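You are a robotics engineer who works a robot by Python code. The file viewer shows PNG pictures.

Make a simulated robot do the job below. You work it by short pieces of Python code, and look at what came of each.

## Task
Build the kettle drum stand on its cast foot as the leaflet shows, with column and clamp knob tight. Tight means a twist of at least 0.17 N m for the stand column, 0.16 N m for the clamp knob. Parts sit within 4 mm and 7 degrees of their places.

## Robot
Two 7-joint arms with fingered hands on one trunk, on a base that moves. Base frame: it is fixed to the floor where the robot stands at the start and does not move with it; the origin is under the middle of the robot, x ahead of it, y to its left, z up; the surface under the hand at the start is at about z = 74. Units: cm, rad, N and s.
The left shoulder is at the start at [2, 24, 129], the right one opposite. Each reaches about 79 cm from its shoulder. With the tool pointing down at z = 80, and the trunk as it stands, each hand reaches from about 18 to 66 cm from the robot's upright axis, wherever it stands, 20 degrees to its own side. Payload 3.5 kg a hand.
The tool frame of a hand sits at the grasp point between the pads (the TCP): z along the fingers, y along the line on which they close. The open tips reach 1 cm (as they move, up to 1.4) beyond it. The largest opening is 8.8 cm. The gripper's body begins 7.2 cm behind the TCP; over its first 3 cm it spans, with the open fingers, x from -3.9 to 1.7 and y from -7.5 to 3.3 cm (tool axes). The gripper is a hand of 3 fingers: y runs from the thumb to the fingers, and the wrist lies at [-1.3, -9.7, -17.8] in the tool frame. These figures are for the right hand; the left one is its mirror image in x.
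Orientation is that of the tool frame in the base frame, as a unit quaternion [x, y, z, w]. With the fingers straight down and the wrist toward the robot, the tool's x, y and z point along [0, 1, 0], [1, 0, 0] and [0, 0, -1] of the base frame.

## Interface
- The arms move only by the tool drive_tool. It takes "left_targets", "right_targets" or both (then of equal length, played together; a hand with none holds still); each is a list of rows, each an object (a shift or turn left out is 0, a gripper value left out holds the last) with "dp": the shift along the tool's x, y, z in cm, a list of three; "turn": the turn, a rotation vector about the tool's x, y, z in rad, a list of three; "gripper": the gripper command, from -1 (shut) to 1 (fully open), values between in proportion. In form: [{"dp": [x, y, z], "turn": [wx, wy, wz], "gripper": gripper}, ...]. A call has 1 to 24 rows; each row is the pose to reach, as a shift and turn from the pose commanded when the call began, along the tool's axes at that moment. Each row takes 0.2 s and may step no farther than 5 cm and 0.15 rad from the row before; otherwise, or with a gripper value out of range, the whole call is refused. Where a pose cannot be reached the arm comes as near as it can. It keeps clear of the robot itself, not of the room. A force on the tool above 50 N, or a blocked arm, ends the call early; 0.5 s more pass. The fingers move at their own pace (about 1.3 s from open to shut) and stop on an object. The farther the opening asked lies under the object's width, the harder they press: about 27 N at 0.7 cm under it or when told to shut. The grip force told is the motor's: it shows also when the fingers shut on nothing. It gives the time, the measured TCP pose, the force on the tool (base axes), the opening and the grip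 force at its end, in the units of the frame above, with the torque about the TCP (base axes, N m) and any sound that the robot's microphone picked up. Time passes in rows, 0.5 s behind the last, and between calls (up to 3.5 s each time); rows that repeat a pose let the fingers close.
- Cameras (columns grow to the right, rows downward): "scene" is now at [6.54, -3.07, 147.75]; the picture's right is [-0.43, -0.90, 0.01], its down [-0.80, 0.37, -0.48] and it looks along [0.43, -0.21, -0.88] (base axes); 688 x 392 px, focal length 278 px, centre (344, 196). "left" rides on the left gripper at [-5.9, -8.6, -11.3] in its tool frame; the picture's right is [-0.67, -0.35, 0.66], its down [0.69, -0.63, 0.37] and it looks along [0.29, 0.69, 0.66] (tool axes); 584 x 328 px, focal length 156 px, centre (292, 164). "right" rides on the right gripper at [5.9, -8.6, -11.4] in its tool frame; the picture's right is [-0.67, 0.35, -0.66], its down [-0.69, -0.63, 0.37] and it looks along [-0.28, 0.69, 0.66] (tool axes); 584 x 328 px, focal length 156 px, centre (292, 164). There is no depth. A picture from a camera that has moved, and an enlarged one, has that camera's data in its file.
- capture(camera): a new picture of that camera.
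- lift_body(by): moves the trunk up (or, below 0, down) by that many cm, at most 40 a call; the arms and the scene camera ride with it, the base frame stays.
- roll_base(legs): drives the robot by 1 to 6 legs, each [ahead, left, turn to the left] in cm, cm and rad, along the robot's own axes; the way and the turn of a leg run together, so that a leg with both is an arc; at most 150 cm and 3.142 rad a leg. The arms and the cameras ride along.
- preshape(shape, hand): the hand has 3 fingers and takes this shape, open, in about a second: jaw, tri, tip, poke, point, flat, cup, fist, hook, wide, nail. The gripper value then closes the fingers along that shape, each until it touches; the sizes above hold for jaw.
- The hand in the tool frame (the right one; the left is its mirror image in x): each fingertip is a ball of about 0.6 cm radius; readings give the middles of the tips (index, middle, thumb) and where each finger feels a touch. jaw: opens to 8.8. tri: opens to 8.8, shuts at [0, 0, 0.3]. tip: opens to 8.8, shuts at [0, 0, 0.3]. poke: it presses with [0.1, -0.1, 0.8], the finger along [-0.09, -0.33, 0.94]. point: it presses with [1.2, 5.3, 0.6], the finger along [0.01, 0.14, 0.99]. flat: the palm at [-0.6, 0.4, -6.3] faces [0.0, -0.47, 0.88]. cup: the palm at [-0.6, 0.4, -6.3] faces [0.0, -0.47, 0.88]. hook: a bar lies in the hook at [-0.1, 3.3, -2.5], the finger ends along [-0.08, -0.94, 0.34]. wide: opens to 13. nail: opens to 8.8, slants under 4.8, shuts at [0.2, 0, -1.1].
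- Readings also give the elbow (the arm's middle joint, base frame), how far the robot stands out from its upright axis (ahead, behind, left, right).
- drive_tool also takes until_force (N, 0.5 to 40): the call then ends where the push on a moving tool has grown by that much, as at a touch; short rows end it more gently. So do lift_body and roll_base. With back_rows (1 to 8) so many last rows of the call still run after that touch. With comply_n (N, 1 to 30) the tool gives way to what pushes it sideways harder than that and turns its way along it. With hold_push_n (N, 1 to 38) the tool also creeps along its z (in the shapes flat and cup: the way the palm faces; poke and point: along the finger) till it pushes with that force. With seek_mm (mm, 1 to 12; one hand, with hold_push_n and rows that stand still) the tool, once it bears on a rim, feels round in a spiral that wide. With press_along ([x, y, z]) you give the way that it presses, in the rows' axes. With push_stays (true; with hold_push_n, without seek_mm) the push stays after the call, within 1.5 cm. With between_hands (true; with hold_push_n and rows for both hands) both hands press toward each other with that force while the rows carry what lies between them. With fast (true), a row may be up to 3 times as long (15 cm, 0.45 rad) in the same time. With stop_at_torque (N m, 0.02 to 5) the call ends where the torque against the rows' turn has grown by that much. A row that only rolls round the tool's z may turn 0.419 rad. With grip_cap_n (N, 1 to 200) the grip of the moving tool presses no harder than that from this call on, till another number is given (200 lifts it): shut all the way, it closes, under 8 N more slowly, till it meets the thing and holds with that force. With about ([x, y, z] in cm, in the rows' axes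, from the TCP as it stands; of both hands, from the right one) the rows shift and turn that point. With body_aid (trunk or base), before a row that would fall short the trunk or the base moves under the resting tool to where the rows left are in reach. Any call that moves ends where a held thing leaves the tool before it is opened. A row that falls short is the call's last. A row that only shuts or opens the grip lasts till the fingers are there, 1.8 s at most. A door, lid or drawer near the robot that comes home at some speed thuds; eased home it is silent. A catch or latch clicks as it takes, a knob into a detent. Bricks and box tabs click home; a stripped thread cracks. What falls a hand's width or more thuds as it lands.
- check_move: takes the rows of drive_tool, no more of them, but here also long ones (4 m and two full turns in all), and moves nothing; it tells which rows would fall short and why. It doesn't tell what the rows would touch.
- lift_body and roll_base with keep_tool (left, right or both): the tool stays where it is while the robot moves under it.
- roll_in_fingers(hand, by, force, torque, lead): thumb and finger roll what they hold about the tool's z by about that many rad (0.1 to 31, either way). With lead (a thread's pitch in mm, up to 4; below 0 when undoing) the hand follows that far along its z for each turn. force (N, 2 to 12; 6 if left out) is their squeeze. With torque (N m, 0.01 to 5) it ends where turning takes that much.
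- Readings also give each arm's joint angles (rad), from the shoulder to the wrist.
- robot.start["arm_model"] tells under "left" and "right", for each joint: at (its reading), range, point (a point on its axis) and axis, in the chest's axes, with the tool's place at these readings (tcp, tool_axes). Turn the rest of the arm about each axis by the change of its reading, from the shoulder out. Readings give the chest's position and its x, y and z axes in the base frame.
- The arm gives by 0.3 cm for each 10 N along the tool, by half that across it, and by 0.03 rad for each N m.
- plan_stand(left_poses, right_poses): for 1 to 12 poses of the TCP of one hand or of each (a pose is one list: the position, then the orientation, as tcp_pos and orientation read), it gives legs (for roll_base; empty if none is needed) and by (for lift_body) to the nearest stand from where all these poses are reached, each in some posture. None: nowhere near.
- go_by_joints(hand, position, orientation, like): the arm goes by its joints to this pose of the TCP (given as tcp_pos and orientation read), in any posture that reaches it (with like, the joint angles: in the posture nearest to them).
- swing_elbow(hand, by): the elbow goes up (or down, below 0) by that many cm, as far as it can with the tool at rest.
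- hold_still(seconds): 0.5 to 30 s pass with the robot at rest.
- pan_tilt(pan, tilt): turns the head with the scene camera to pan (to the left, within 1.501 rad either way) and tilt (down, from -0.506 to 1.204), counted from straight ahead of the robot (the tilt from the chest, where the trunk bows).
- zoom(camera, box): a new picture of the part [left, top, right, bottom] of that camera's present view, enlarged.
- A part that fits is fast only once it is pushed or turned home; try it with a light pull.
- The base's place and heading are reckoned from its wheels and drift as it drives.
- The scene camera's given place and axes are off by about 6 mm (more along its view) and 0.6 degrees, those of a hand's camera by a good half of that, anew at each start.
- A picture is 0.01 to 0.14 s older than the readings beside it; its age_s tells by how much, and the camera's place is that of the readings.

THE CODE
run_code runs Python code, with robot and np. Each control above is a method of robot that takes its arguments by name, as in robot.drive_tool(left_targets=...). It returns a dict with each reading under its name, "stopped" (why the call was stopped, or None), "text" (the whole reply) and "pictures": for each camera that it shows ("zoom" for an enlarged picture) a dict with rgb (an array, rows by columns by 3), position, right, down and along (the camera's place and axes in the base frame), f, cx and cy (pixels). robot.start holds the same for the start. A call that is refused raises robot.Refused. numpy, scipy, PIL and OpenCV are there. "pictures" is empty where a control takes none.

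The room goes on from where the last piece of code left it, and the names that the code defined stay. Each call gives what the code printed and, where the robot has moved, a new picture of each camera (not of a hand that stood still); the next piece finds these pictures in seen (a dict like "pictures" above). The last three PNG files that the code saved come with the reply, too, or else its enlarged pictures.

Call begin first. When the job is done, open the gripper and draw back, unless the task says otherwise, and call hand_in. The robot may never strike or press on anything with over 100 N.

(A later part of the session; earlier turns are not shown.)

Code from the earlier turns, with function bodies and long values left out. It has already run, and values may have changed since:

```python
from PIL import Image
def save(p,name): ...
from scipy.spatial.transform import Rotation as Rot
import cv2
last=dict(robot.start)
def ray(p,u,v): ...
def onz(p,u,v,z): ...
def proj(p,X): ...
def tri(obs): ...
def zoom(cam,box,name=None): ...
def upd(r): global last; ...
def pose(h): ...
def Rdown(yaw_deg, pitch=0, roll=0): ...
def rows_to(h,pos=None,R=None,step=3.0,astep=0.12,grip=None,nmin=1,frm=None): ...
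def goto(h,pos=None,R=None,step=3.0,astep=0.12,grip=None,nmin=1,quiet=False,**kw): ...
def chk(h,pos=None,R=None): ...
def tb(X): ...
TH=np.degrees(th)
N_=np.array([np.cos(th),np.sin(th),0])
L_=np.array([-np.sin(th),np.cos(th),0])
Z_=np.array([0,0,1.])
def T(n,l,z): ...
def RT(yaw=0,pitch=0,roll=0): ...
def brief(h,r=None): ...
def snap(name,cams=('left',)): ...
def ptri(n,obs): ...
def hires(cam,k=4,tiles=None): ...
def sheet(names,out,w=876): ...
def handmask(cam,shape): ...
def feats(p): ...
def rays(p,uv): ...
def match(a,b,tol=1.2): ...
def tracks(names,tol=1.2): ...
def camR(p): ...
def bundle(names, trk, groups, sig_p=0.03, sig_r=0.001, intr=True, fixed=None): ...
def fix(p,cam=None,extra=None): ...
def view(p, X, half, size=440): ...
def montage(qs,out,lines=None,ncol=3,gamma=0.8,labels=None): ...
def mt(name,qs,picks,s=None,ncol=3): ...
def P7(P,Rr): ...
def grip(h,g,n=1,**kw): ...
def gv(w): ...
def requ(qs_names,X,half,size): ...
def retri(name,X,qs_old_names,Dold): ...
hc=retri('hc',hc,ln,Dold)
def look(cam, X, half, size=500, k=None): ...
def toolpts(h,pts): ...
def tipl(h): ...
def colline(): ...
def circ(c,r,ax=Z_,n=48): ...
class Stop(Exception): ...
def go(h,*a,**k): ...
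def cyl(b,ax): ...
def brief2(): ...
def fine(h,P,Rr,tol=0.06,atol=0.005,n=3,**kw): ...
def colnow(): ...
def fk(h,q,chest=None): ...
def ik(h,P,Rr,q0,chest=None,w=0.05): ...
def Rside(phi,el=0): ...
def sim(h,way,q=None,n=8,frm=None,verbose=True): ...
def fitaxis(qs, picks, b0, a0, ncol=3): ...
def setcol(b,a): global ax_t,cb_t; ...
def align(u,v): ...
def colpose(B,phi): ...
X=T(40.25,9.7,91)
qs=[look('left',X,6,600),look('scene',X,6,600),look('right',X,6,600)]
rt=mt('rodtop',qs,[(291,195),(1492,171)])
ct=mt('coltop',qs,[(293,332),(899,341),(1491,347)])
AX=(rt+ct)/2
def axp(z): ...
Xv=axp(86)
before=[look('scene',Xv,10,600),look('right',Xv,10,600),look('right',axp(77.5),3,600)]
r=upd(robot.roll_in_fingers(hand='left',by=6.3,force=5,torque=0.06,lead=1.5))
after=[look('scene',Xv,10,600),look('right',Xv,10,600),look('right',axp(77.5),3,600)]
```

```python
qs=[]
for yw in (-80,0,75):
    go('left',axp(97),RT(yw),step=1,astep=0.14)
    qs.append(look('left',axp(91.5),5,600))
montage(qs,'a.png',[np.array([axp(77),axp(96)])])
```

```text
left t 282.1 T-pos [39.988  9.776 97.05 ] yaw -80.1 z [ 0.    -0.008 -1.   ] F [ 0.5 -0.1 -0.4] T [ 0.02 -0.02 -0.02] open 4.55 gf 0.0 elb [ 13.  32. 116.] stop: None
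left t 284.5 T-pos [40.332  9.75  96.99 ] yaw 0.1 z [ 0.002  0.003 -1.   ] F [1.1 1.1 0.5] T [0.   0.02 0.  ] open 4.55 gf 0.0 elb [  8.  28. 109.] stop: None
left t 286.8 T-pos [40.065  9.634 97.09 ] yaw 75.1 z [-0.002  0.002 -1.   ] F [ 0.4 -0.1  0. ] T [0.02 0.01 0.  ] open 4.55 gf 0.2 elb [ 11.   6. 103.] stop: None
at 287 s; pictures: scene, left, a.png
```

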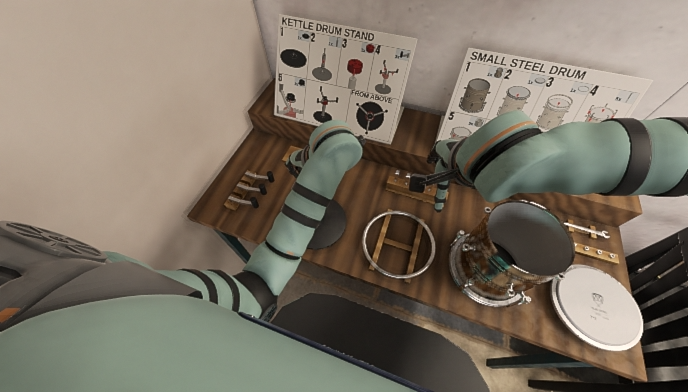

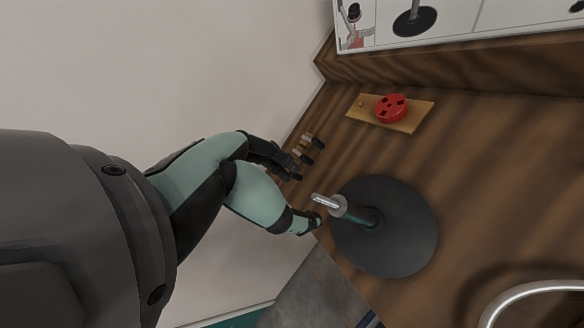

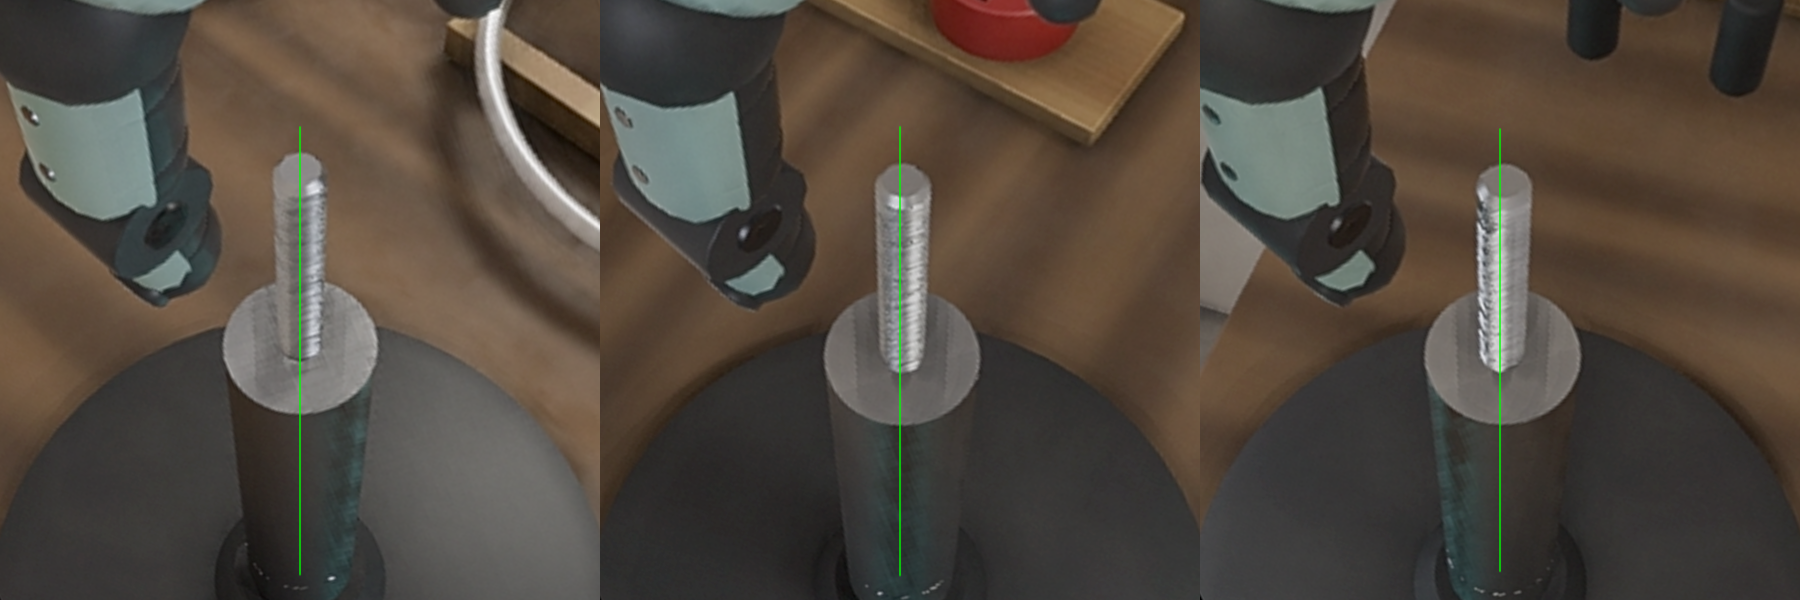

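```python
rt=mt('rodtop',qs,[(298,170),(903,181),(1504,181)]); ct=mt('coltop',qs,[(300,347),(902,357),(1503,356)])
AX=ct.copy(); AX[2]=0
CMD={}
def sync(h): CMD[h]=pose(h)
def mv(h,P=None,Rr=None,step=1.0,astep=0.12,grip=None,nmin=1,alpha=0.35,quiet=False,allow=False,hold=0,**kw):
    if h not in CMD: sync(h)
    P=CMD[h][0] if P is None else np.array(P,float); Rr=CMD[h][1] if Rr is None else Rr
    while True:
        rows=rows_to(h,P,Rr,step,astep,grip,nmin,frm=CMD[h]); more=len(rows)+hold>24
        rows=rows[:24] if more else rows+[rows[-1]]*hold
        r=upd(robot.drive_tool(**{h+'_targets':rows},**kw))
        p0,r0=CMD[h]; pc=p0+r0.apply(rows[-1]['dp']); rc=r0*Rot.from_rotvec(rows[-1]['turn'])
        pm,rm=pose(h)
        bad=r['stopped'] or 'out of reach' in r['text'] or 'hold_push_n' in kw or 'comply_n' in kw
        if bad: sync(h)
        else: CMD[h]=(pc+alpha*(pm-pc), rc*Rot.from_rotvec(alpha*(rc.inv()*rm).as_rotvec()))
        if bad or not more: break
    if not quiet or r['stopped']: brief(h,r)
    if ((r['stopped'] or 'out of reach' in r['text']) and not allow) or 'leant' in r['text'] or 'left the tool' in r['text']: print(r['text']); raise Stop(r['stopped'])
    return r
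sync('left')
ztop=ct[2]
mv('left',axp(93),RT(75),step=1)
mv('left',axp(ztop+1.0),RT(75),step=0.7,until_force=3)
mv('left',axp(ztop-0.5),RT(75),step=0.25,until_force=3)
r=grip('left',gv(3.4))
r=grip('left',-1,grip_cap_n=7); r=upd(robot.hold_still(seconds=0.6)); brief('left',r); print(r['left_mean force'],r['left_fingertips'])
def stroke(ang,pitch=0.15,rate=0.15,tq=0.12):
    n=int(np.ceil(abs(ang)/rate)); h='left'
    rows=[dict(dp=[0,0,pitch*ang/(2*np.pi)*i/n],turn=[0,0,ang*i/n]) for i in range(1,n+1)]
    pm0,rm0=pose(h)
    r=upd(robot.drive_tool(left_targets=rows,**({'stop_at_torque':tq} if tq else {})))
    p0,r0=CMD[h]
    if r['stopped']: CMD[h]=(p0,pose(h)[1])
    else: CMD[h]=(p0+r0.apply(rows[-1]['dp']),r0*Rot.from_rotvec(rows[-1]['turn']))
    brief(h,r); return r
r=stroke(1.3); r=upd(robot.hold_still(seconds=0.6)); brief('left',r); print(r['left_mean force'],r['left_fingertips'])
```

```text
rodtop [40.19  9.72 94.86] [0.05 0.07 0.04]
coltop [40.18  9.7  89.61] [0.05 0.07 0.04]
left t 288.4 T-pos [40.037  9.817 92.96 ] yaw 74.9 z [-0.002  0.002 -1.   ] F [ 0.7  0.3 -0.3] T [ 0.04 -0.02 -0.01] open 4.55 gf 0.0 elb [ 10.   9. 103.] stop: None
left t 289.8 T-pos [40.126  9.755 90.69 ] yaw 74.9 z [-0.002  0.002 -1.   ] F [-0.2 -0.2 -0.6] T [ 0.01 -0.03 -0.02] open 4.55 gf 0.0 elb [ 10.  11. 103.] stop: None
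left t 291.5 T-pos [40.196  9.74  89.17 ] yaw 74.9 z [-0.004  0.002 -1.   ] F [0.1 0.5 0. ] T [ 0.02 -0.03  0.01] open 4.55 gf 0.0 elb [ 10.  11. 103.] stop: None
left t 294.3 T-pos [40.205  9.743 89.2  ] yaw 74.9 z [-0.002  0.004 -1.   ] F [0.  0.4 0.6] T [-0.   -0.02  0.01] open 2.24 gf 6.4 elb [ 10.  11. 103.] stop: None
   >> left_touch: [[-0.6, 1.31, 0.28], [0.49, 1.31, 0.32], [-0.02, -1.42, 0.15]]
[0.02, 0.06, 0.09] [[-0.69, 1.71, 0.29], [0.78, 1.59, 0.32], [0.01, -1.8, 0.18]]
left t 296.6 T-pos [40.239  9.767 88.99 ] yaw 0.5 z [ 0.002 -0.001 -1.   ] F [1.2 2.  1.3] T [0.01 0.01 0.04] open 2.25 gf 7.2 elb [ 10.  30. 113.] stop: None
   >> left_touch: [[-0.57, 1.25, 0.3], [0.55, 1.37, 0.3], [0.0, -1.31, 0.21]]
left t 297.2 T-pos [40.246  9.749 88.99 ] yaw 0.6 z [ 0.003 -0.002 -1.   ] F [0.5 0.9 0.7] T [ 0.01 -0.01  0.02] open 2.25 gf 6.6 elb [ 10.  31. 113.] stop: None
   >> left_touch: [[-0.54, 1.26, 0.38], [0.54, 1.29, 0.26], [-0.03, -1.29, 0.27]]
[1.9, 1.43, 1.25] [[-0.69, 1.7, 0.33], [0.78, 1.59, 0.32], [0.01, -1.8, 0.18]]
at 297 s; pictures: scene, left
```

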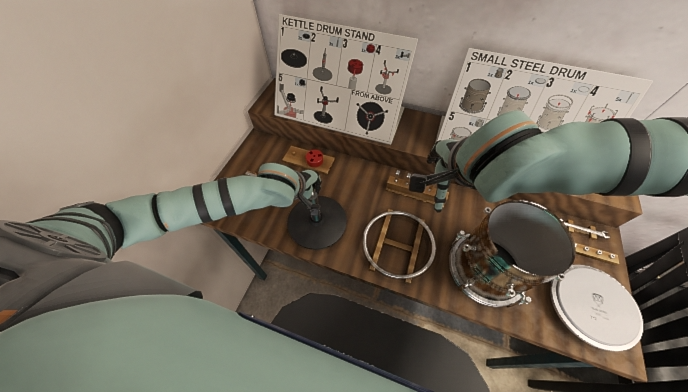

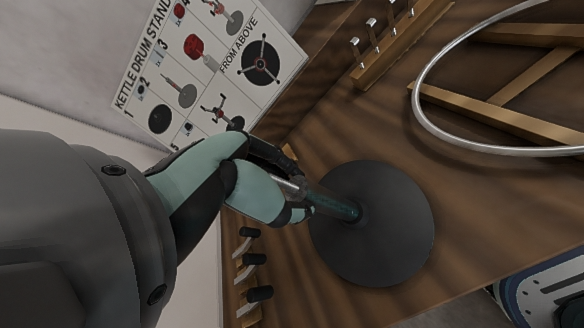

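```python
pics=[look('right',axp(77.5),3,450)]
r=stroke(1.4)
turned=2.7
def cycle(ang=2.7,cap=7,tq=0.12,y0=75,opening=4.0,zc=None):
    global turned
    grip('left',gv(opening))
    zc=ztop-0.5-0.15*turned/(2*np.pi) if zc is None else zc
    mv('left',axp(zc),RT(y0),astep=0.145,quiet=True)
    grip('left',gv(3.2))
    grip('left',-1,grip_cap_n=cap)
    ya=pose('left')[1]
    r=stroke(ang,tq=tq)
    turned+=(ya.inv()*pose('left')[1]).as_rotvec()[2]
    return r
for i in range(2):
    pics.append(look('right',axp(77.5),3,450))
    r=cycle()
    if r['stopped']: break
pics.append(look('right',axp(77.5),3,450))
print(turned)
montage(pics,'a.png',ncol=4)
```

```text
left t 299.5 T-pos [40.246  9.749 89.   ] yaw -79.7 z [ 0.004 -0.005 -1.   ] F [ 3.5 -0.   0. ] T [ 0.02 -0.05  0.03] open 2.3 gf 6.7 elb [ 19.  32. 123.] stop: None
   >> left_touch: [[-0.63, 1.29, 0.31], [0.56, 1.33, 0.33], [0.11, -1.49, 0.23]]
left t 312.3 T-pos [40.213  9.832 89.11 ] yaw -79.9 z [ 0.002 -0.006 -1.   ] F [ 3.7 -1.1 -0.5] T [-0.02 -0.01  0.02] open 2.02 gf 7.2 elb [ 20.  33. 123.] stop: None
   >> left_touch: [[-0.65, 1.4, 0.4], [0.41, 1.4, 0.45], [0.1, -1.18, 0.27]]
left t 325.8 T-pos [40.219  9.791 88.97 ] yaw -79.7 z [ 0.005 -0.003 -1.   ] F [ 3.5 -1.6 -0.5] T [-0.02 -0.03  0.03] open 2.29 gf 7.0 elb [ 29.  24. 133.] stop: None
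   >> left_touch: [[-0.61, 1.43, 0.33], [0.47, 1.39, 0.26], [0.06, -1.22, 0.19]]
8.09836751495654
at 326 s; pictures: scene, left, a.png
```

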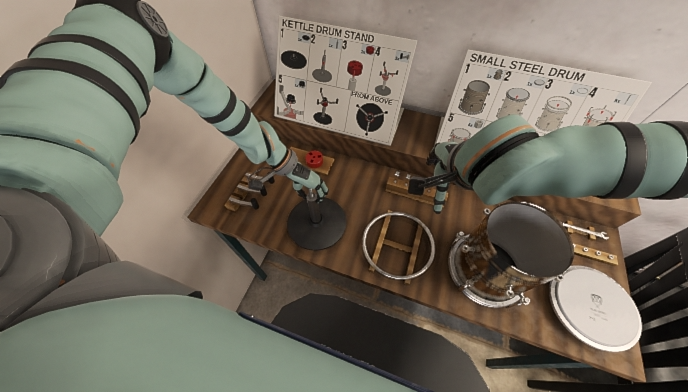

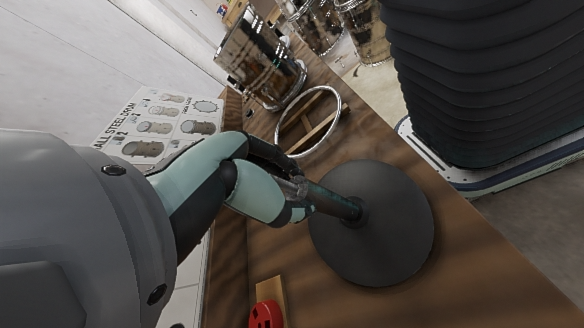

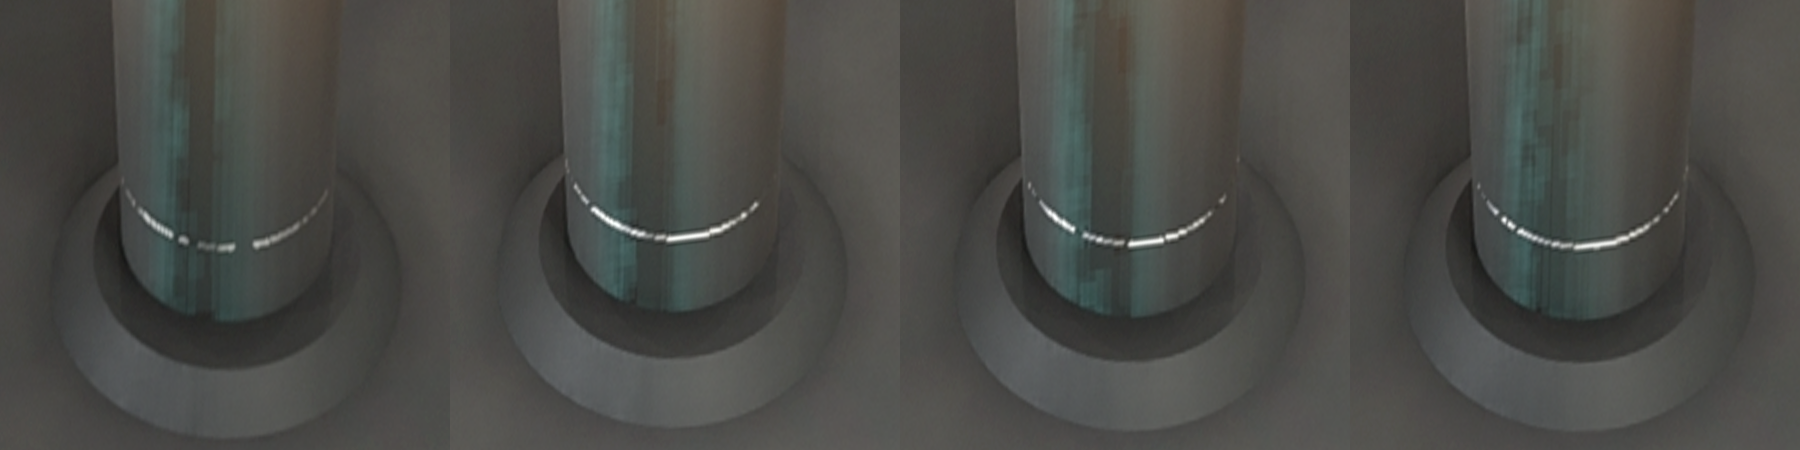

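```python
def stroke(ang,pitch=0.15,rate=0.15,tq=0.12,lat=T(0.05,0,0)):
    n=int(np.ceil(abs(ang)/rate)); h='left'; p0,r0=CMD[h]; l=r0.inv().apply(lat)*ang/2.7
    rows=[dict(dp=[float(l[0]*i/n),float(l[1]*i/n),pitch*ang/(2*np.pi)*i/n],turn=[0,0,ang*i/n]) for i in range(1,n+1)]
    r=upd(robot.drive_tool(left_targets=rows,**({'stop_at_torque':tq} if tq else {})))
    if r['stopped']: CMD[h]=(p0,pose(h)[1])
    else: CMD[h]=(p0+r0.apply(rows[-1]['dp']),r0*Rot.from_rotvec(rows[-1]['turn']))
    brief(h,r)
    if 'leant' in r['text']: raise Stop('leant')
    return r
grip('left',gv(4.0)); r=upd(robot.swing_elbow(hand='left',by=-12)); brief('left',r)
pics=[]
for i in range(5):
    r=cycle(tq=0.10)
    pics.append(look('right',axp(77.5),3,450))
    if r['stopped']: break
print(turned); brief2()
montage(pics,'a.png',ncol=4)
```

```text
left t 329.9 T-pos [40.118  9.827 89.02 ] yaw -79.7 z [ 0.003 -0.003 -1.   ] F [-0.4 -0.4  0.2] T [-0.02  0.01  0.03] open 3.99 gf 0.1 elb [ 18.  32. 121.] stop: None
left t 342.5 T-pos [40.315  9.711 88.96 ] yaw -79.8 z [-0.002  0.001 -1.   ] F [ 3.7 -0.9  0.1] T [-0.04  0.01  0.06] open 2.1 gf 7.3 elb [ 29.  25. 133.] stop: None
   >> left_touch: [[-0.6, 1.3, 0.33], [0.51, 1.17, 0.3], [0.09, -1.25, 0.23]]
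left t 355.4 T-pos [40.414  9.814 88.85 ] yaw -79.7 z [ 0.002 -0.001 -1.   ] F [ 2.8 -1.3  0.4] T [ 0.01 -0.01  0.06] open 2.19 gf 7.4 elb [ 29.  24. 133.] stop: None
   >> left_touch: [[-0.61, 1.31, 0.26], [0.46, 1.35, 0.4], [0.06, -1.33, 0.18]]
left t 368.6 T-pos [40.366  9.635 88.74 ] yaw -79.8 z [ 0.002 -0.001 -1.   ] F [ 4.  -2.  -0.4] T [ 0.   -0.03  0.02] open 2.18 gf 7.2 elb [ 30.  24. 133.] stop: None
   >> left_touch: [[-0.62, 1.18, 0.42], [0.58, 1.22, 0.4], [0.07, -1.35, 0.27]]
left t 381.0 T-pos [40.255  9.698 88.73 ] yaw -79.5 z [ 0.  0. -1.] F [ 2.6 -0.7  0.4] T [-0.04  0.01  0.04] open 2.2 gf 6.8 elb [ 30.  24. 133.] stop: None
   >> left_touch: [[-0.54, 1.29, 0.25], [0.61, 1.34, 0.32], [0.08, -1.38, 0.21]]
left t 393.8 T-pos [40.302  9.717 88.62 ] yaw -79.7 z [ 0.  0. -1.] F [ 0.9 -2.3  1.5] T [-0.04 -0.01  0.01] open 1.87 gf 7.2 elb [ 29.  24. 133.] stop: None
   >> left_touch: [[-0.62, 1.42, 0.36], [0.47, 1.28, 0.38], [-0.06, -1.27, 0.3]]
21.588532180085625
   chest [ -2.3 -14.9 132.6] relb [ 32. -49. 134.] jl [1.438, 0.873, -2.463, 1.501, 0.518, 0.499, 0.471]
at 394 s; pictures: scene, left, a.png
```

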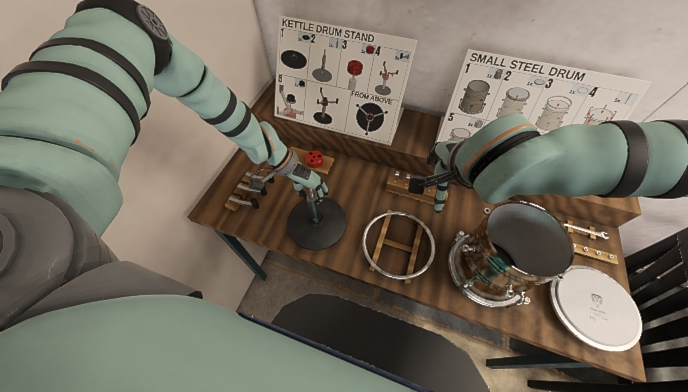

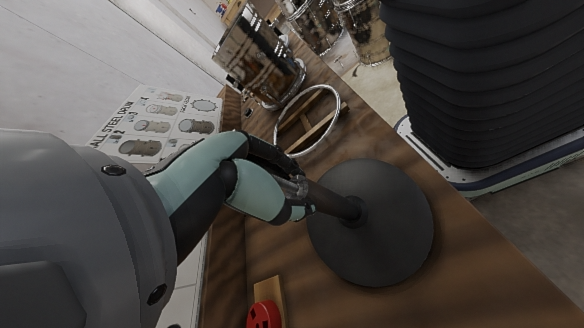

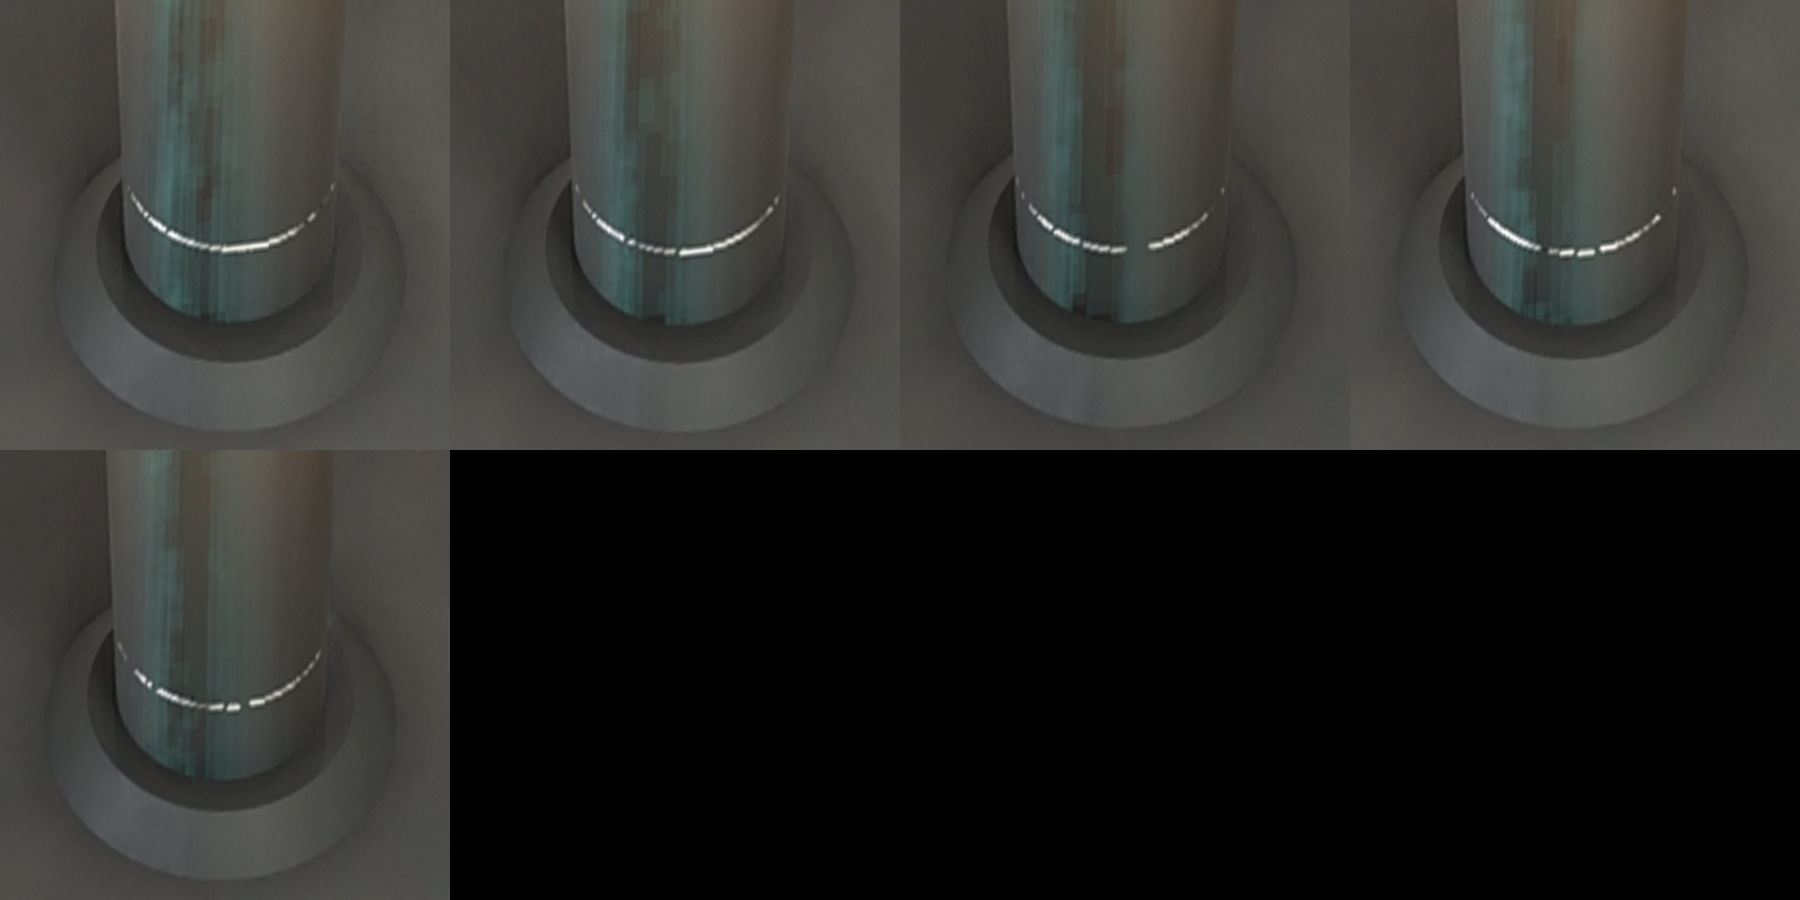

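```python
pics=[]
for i in range(7):
    r=cycle(ang=2.2,tq=0.10,zc=88.65-0.03*i)
    pics.append(look('right',axp(77.5),3,450))
    if r['stopped']: break
print(turned); brief2()
montage(pics,'a.png',ncol=4)
```

```text
left t 406.3 T-pos [40.245  9.78  88.64 ] yaw -51.0 z [ 0.006  0.001 -1.   ] F [ 2.8 -0.9  0.9] T [-0.    0.01  0.04] open 2.03 gf 6.9 elb [ 21.  32. 127.] stop: None
   >> left_touch: [[-0.6, 1.17, 0.38], [0.45, 1.14, 0.4], [-0.07, -1.43, 0.29]]
left t 418.2 T-pos [40.245  9.888 88.61 ] yaw -31.6 z [ 0.006  0.002 -1.   ] F [4.  0.6 0. ] T [-0.02 -0.03  0.13] open 2.12 gf 6.5 elb [ 16.  34. 121.] stop: stopped in row 14 (left hand): the torque grew by the amount asked; the commanded pose is now the measured one
   >> left_touch: [[-0.73, 1.28, 0.42], [0.59, 1.32, 0.21], [-0.12, -1.31, 0.15]]
25.648536415221535
   chest [ -2.3 -14.8 132.2] relb [ 32. -49. 134.] jl [0.579, 1.133, -1.225, 1.838, 0.705, -0.599, 0.859]
at 418 s; pictures: scene, left, a.png
```

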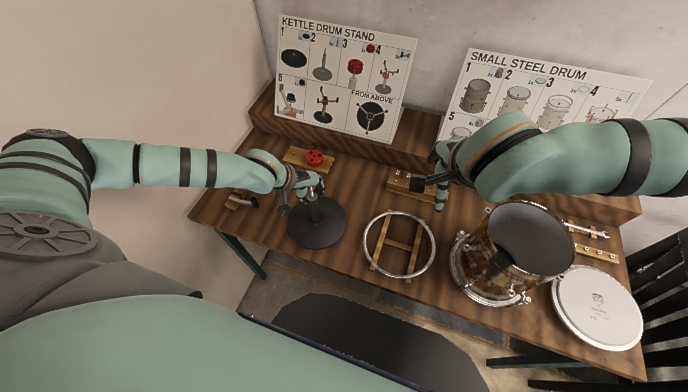

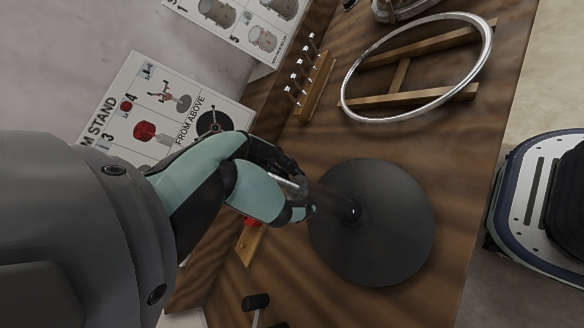

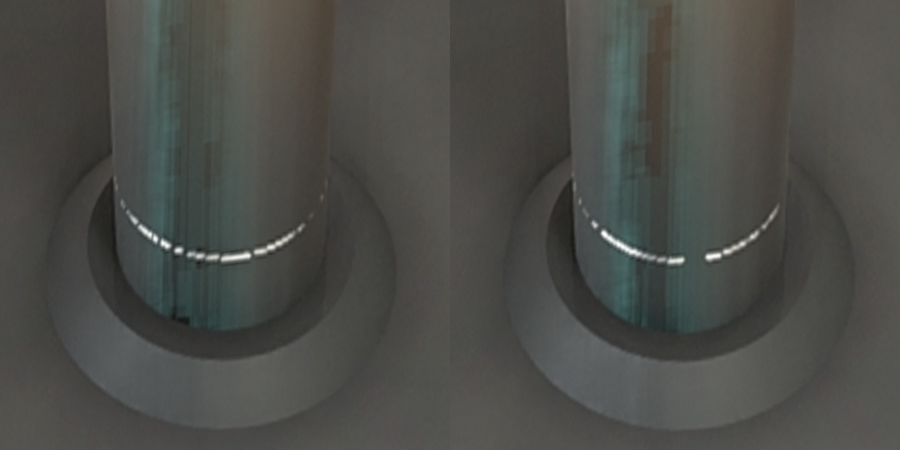

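```python
def avgT(h='left',n=4):
    Ts=[];Fs=[]
    for i in range(n):
        r=upd(robot.hold_still(seconds=0.5)); Ts.append(r[h+'_torque']); Fs.append(r[h+'_mean force'])
    return tb(np.mean(Ts,0)),tb(np.mean(Fs,0))
def yawof(h='left'):
    M=pose(h)[1].as_matrix(); return (np.degrees(np.arctan2(M[1,1],M[0,1]))-TH+180)%360-180
def ortho(p,c,half,z,size=500):
    g=(np.arange(size)+.5)/size*2*half-half
    Xg=np.array([c[0],c[1],z])+(-g[None,:,None])*L_+(-g[:,None,None])*N_
    uv=proj(p,Xg.reshape(-1,3)).reshape(size,size,2).astype(np.float32)-.5
    return cv2.remap(p['rgb'],uv[...,0],uv[...,1],cv2.INTER_CUBIC)
footref=look('right',axp(75.5),10.5,700)
grip('left',gv(4.0)); 
mv('left',axp(88.35),RT(50),astep=0.145)
T0,F0=avgT(n=6); print('zero',T0,F0)
grip('left',gv(3.2)); r=grip('left',-1,grip_cap_n=14); r=grip('left',-1,n=3); brief('left',r)
log=[]
for i in range(12):
    p0,r0=CMD['left']
    r=upd(robot.drive_tool(left_targets=[dict(turn=[0,0,0.02*k]) for k in (1,2,3)]))
    CMD['left']=(p0,r0*Rot.from_rotvec([0,0,0.06]))
    Tq,Fq=avgT(n=3); print(i,'yaw %.1f'%yawof(),(Tq-T0).round(3),Fq.round(1),last['left_opening'],last['left_gripper_force'],[l for l in r['text'].split('\n') if 'sound' in l or 'heard' in l])
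    if Tq[2]-T0[2]>0.24: break
footnow=look('right',axp(75.5),10.5,700)
def enh(im): 
    g=cv2.cvtColor(im,cv2.COLOR_RGB2GRAY).astype(np.float32); g=cv2.GaussianBlur(g,(0,0),2)-cv2.GaussianBlur(g,(0,0),18); return np.clip(128+g*25,0,255).astype(np.uint8)
Image.fromarray(np.hstack([enh(ortho(q,AX,10,75.5,600)) for q in (footref,footnow)])).save('a.png')
```

```text
left t 422.0 T-pos [40.159  9.833 88.38 ] yaw 50.1 z [-0.003 -0.004 -1.   ] F [ 0.   0.2 -0.2] T [-0.01  0.04  0.  ] open 3.98 gf 0.1 elb [ 11.  22. 107.] stop: None
zero [-0.001 -0.002  0.007] [ 0.011 -0.092  0.09 ]
left t 428.3 T-pos [40.158  9.864 88.35 ] yaw 49.8 z [-0.002 -0.002 -1.   ] F [ 0.3  1.2 -0.7] T [-0.02  0.    0.  ] open 1.98 gf 13.6 elb [ 11.  22. 107.] stop: None
   >> left_touch: [[-0.65, 1.38, 0.29], [0.62, 1.1, 0.31], [-0.1, -1.41, 0.22]]
0 yaw 46.8 [ 0.033 -0.007  0.06 ] [-1.  2.  1.] 2.0 13.7 []
1 yaw 43.5 [0.025 0.022 0.09 ] [-1.3  1.5 -0.2] 2.0 14.2 []
2 yaw 40.0 [-0.008  0.006  0.173] [-0.2  0.4  1.8] 1.97 13.8 []
3 yaw 36.8 [ 0.036 -0.013  0.21 ] [-0.   0.3  1.8] 1.92 13.7 []
4 yaw 33.4 [ 0.065 -0.023  0.26 ] [-1.1  2.1  2.1] 1.9 13.7 []
at 440 s; pictures: scene, left, a.png
```

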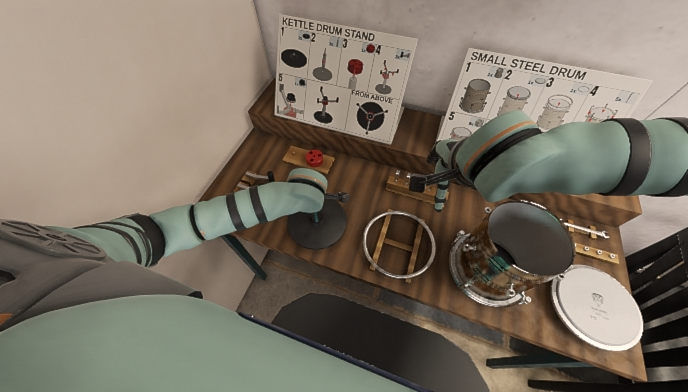

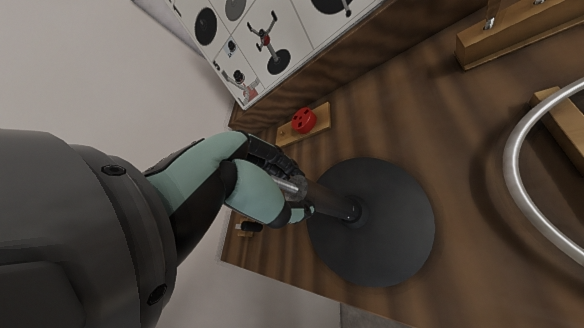

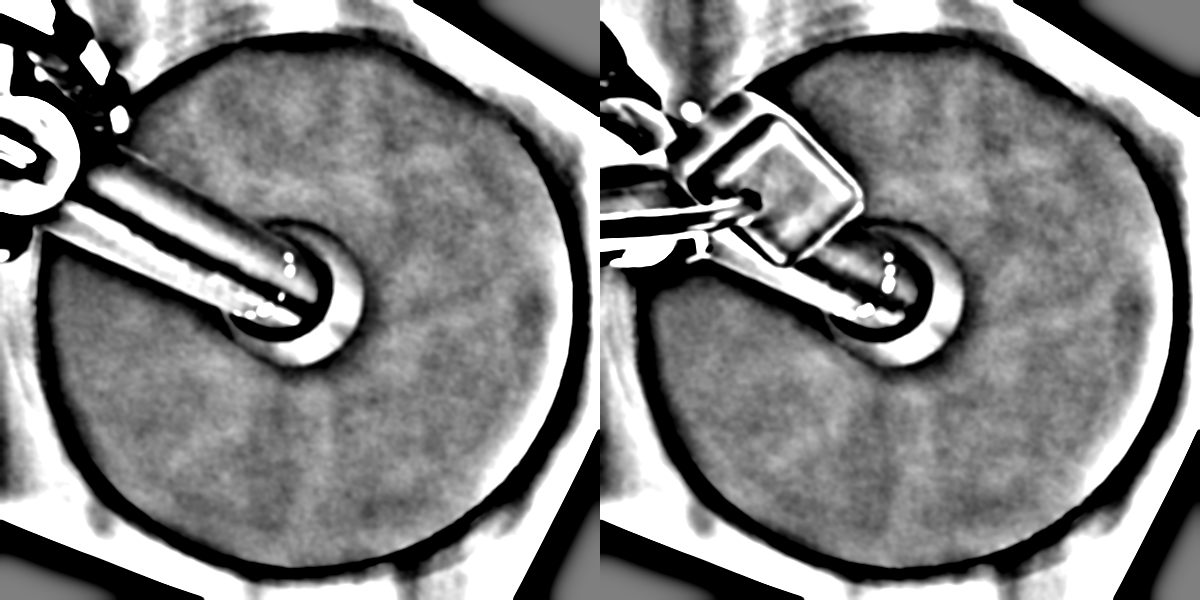

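```python
r=grip('left',gv(4.6)); brief('left',r); sync('left')
mv('left',axp(99),RT(20),step=1.0,until_force=4)
qs=[look('left',axp(91),5,500),look('right',axp(91),5,500),look('scene',axp(91),5,500)]
mv('left',T(50,17,104),RT(15),step=2,grip=1)
r=upd(robot.lift_body(by=-12)); brief('left',r); brief('right',r); brief2(); sync('left')
chk('left',[hc[0],hc[1],76.4],RT(15))
montage(qs,'a.png',[circ(axp(88.85),1.4),circ(axp(94.05),.33)])
```

```text
left t 441.6 T-pos [40.224  9.751 88.41 ] yaw 32.9 z [-0.006  0.002 -1.   ] F [-0.5 -0.1  0.1] T [-0.01  0.02  0.04] open 4.53 gf 0.1 elb [ 12.  26. 109.] stop: None
left t 446.4 T-pos [40.04   9.753 98.94 ] yaw 19.8 z [ 0.003  0.001 -1.   ] F [0.1 0.  0.1] T [0.04 0.01 0.03] open 4.56 gf 0.1 elb [ 13.  30. 114.] stop: None
left t 448.8 T-pos [ 50.07   16.979 103.81 ] yaw 14.8 z [ 0.003  0.001 -1.   ] F [ 0.3 -0.4 -0.1] T [-0.03 -0.02  0.  ] open 8.2 gf 0.0 elb [ 16.  32. 119.] stop: None
left t 450.8 T-pos [49.889 17.005 92.05 ] yaw 14.8 z [ 0.003  0.001 -1.   ] F [ 0.1  0.  -0.4] T [-0.    0.01  0.  ] open 8.2 gf 0.1 elb [ 17.  33. 106.] stop: None
right t 450.8 T-pos [ 37.908 -16.91   99.16 ] yaw 15.0 z [ 0.  0. -1.] F [ 0.2  0.6 -0.2] T [-0.03  0.01  0.03] open 8.77 gf 0.2 elb [ 34. -49. 122.] stop: None
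   chest [ -0.  -14.8 120.1] relb [ 34. -49. 122.] jl [0.504, 1.018, -0.45, 1.97, 1.08, -1.669, 1.499]
every row is in reach
left fingertips at the last pose, as now bent (base frame): [[69.4, -5.7, 76.0], [69.7, -4.3, 76.0], [59.7, -3.9, 76.2]]
at 451 s; pictures: scene, right, left, a.png
```

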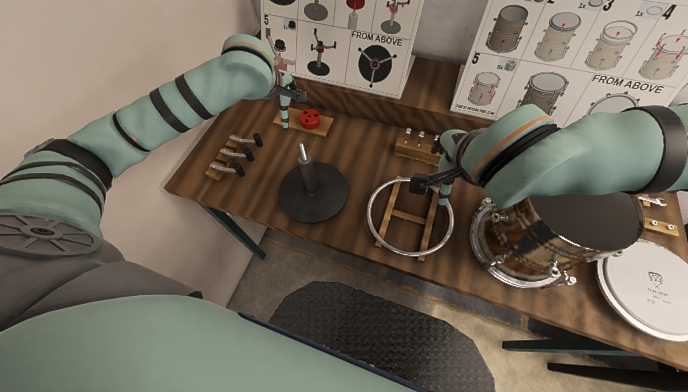

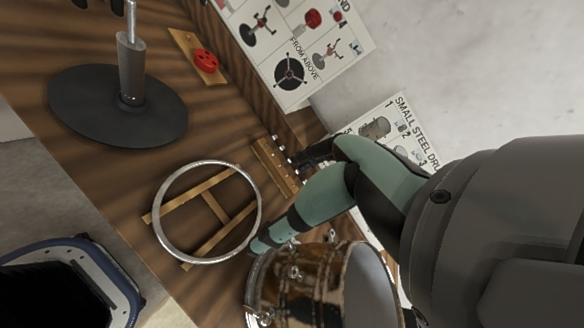

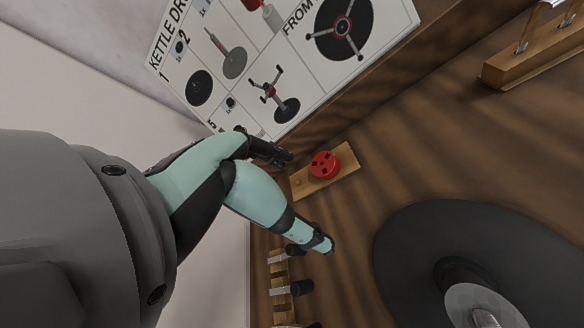

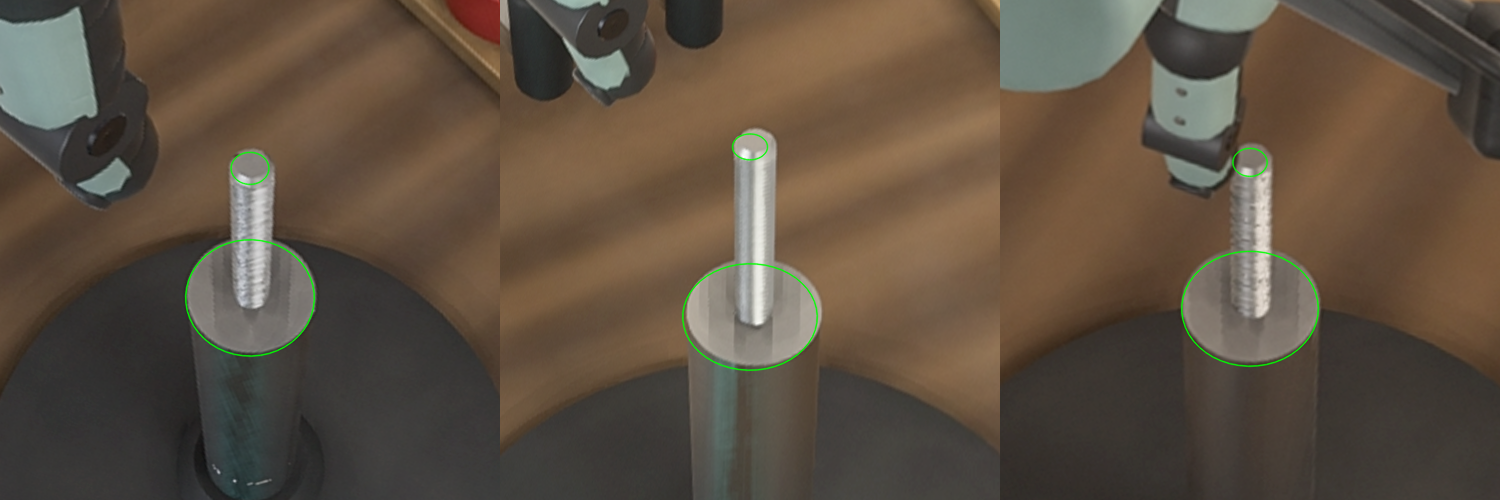

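```python
def seg_d(a,b,c,d):
    s=np.linspace(0,1,40)[:,None]; A_=a+s*(b-a); B_=c+s*(d-c)
    return np.linalg.norm(A_[:,None]-B_[None],axis=2).min()
def clear(h='left'):
    pts=fk(h,last[h+'_joint angles'])[2]
    return round(seg_d(pts[3],pts[5],axp(76),axp(94.1)),1)
chk('left',[hc[0],hc[1],76.4],RT(-10))
mv('left',[hc[0],hc[1],90],RT(-10),step=1.5); print(clear())
mv('left',[hc[0],hc[1],83],RT(-10),step=1.0,grip=gv(7.4),until_force=4); print(clear())
qh=[look('left',hc,4.5,700),look('scene',hc,4.5,700)]
montage(qh,'a.png',[circ(hc,2.9),circ(hc,.45),circ(hc-Z_*2.6,2.9)])
```

```text
every row is in reach
left fingertips at the last pose, as now bent (base frame): [[68.4, -7.5, 76.0], [69.3, -6.4, 76.0], [60.4, -1.8, 76.2]]
left t 453.2 T-pos [61.919 19.558 89.89 ] yaw -9.8 z [-0.005 -0.003 -1.   ] F [-0.1 -0.7 -0.2] T [ 0.   -0.03  0.  ] open 8.2 gf 0.1 elb [ 24.  28. 107.] stop: None
20.3
left t 456.6 T-pos [61.664 19.415 82.97 ] yaw -9.8 z [ 0.003  0.    -1.   ] F [-0.1  0.9  0.9] T [ 0.   -0.01  0.04] open 7.77 gf 0.1 elb [ 24.  27. 104.] stop: None
16.3
at 457 s; pictures: scene, left, a.png
```

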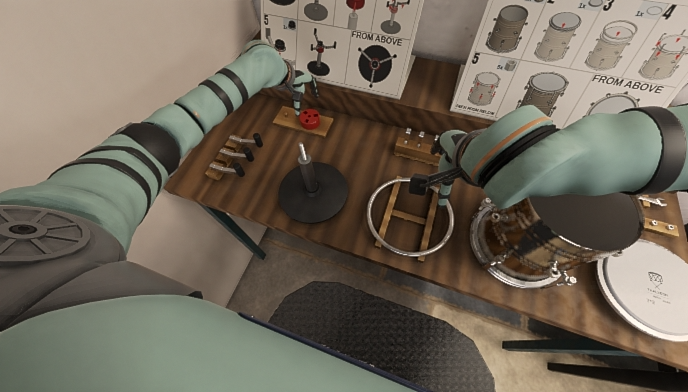

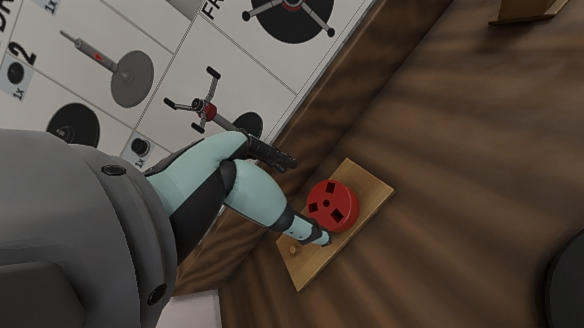

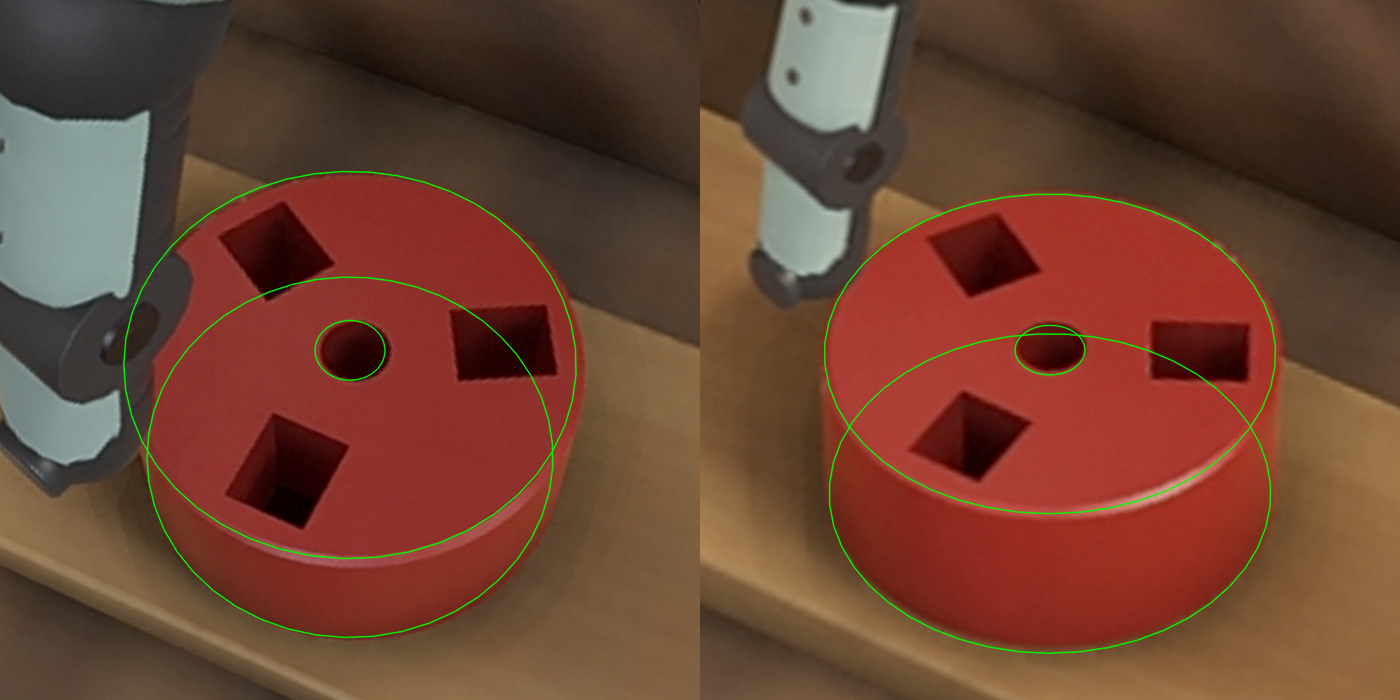

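```python
q=qh[0]; c0=onz(q,354.5,351.5,hc[2]); print(tb(c0))
for cs in ([(220,237),(284,201),(335,264),(267,299)],[(449,310),(547,305),(558,375),(458,381)],[(273,413),(349,446),(305,530),(225,495)]):
    X=np.array([onz(q,u+.5,v+.5,hc[2]) for u,v in cs]); m=X.mean(0)-c0; ang=np.arctan2(tb(m)[1],tb(m)[0]); e=m/np.linalg.norm(m); t=np.cross(Z_,e)
    print('ang %.1f'%np.degrees(ang),'r',((X-c0)@e).round(2),'t',((X-c0)@t).round(2))
hc2=(hc+c0)/2
mv('left',[hc2[0],hc2[1],78.5],RT(-10),step=0.7,until_force=3)
mv('left',[hc2[0],hc2[1],76.45],RT(-10),step=0.25,until_force=2.5); print(clear())
r=grip('left',gv(6.6)); brief('left',r)
r=grip('left',-1,grip_cap_n=5); r=grip('left',-1,n=3,grip_cap_n=9); brief('left',r); print(r['left_fingertips'])
qh2=[look('left',hc,5,700),look('scene',hc,5,700)]
montage(qh2,'a.png',[circ(hc2,3.0),circ(hc2,.45)]+tipl('left'))
```

```text
[61.749 19.499 77.453]
ang 58.0 r [2.49 2.53 1.27 1.29] t [ 0.53 -0.51 -0.53  0.52]
ang -61.2 r [1.28 2.57 2.56 1.29] t [ 0.54  0.53 -0.54 -0.54]
ang 179.5 r [1.26 1.27 2.52 2.52] t [-0.53  0.53  0.54 -0.54]
left t 459.1 T-pos [61.574 19.508 78.37 ] yaw -9.8 z [ 0.003  0.    -1.   ] F [-0.4  0.   0.1] T [-0.04 -0.01  0.  ] open 7.77 gf 0.1 elb [ 24.  25. 103.] stop: None
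left t 461.4 T-pos [61.83  19.566 76.51 ] yaw -9.8 z [ 0.003  0.    -1.   ] F [ 0.7 -0.4  0.7] T [ 0.02 -0.03 -0.03] open 7.77 gf 0.0 elb [ 25.  23. 103.] stop: None
13.8
left t 462.8 T-pos [61.821 19.563 76.51 ] yaw -9.8 z [ 0.003  0.    -1.   ] F [ 0.5  0.2 -0.2] T [ 0.   -0.01  0.01] open 6.62 gf 0.1 elb [ 25.  23. 103.] stop: None
left t 465.6 T-pos [61.939 19.727 76.58 ] yaw -9.8 z [ 0.003  0.    -1.   ] F [-0.1 -0.5 -0.3] T [0.01 0.06 0.01] open 5.22 gf 9.6 elb [ 25.  24. 103.] stop: None
   >> left_touch: [[-0.78, 2.79, 0.28], [0.6, 2.72, 0.27], [0.13, -2.98, 0.3]]
[[-0.6, 3.18, 0.34], [0.66, 3.07, 0.32], [-0.01, -3.44, 0.32]]
at 466 s; pictures: scene, left, a.png
```

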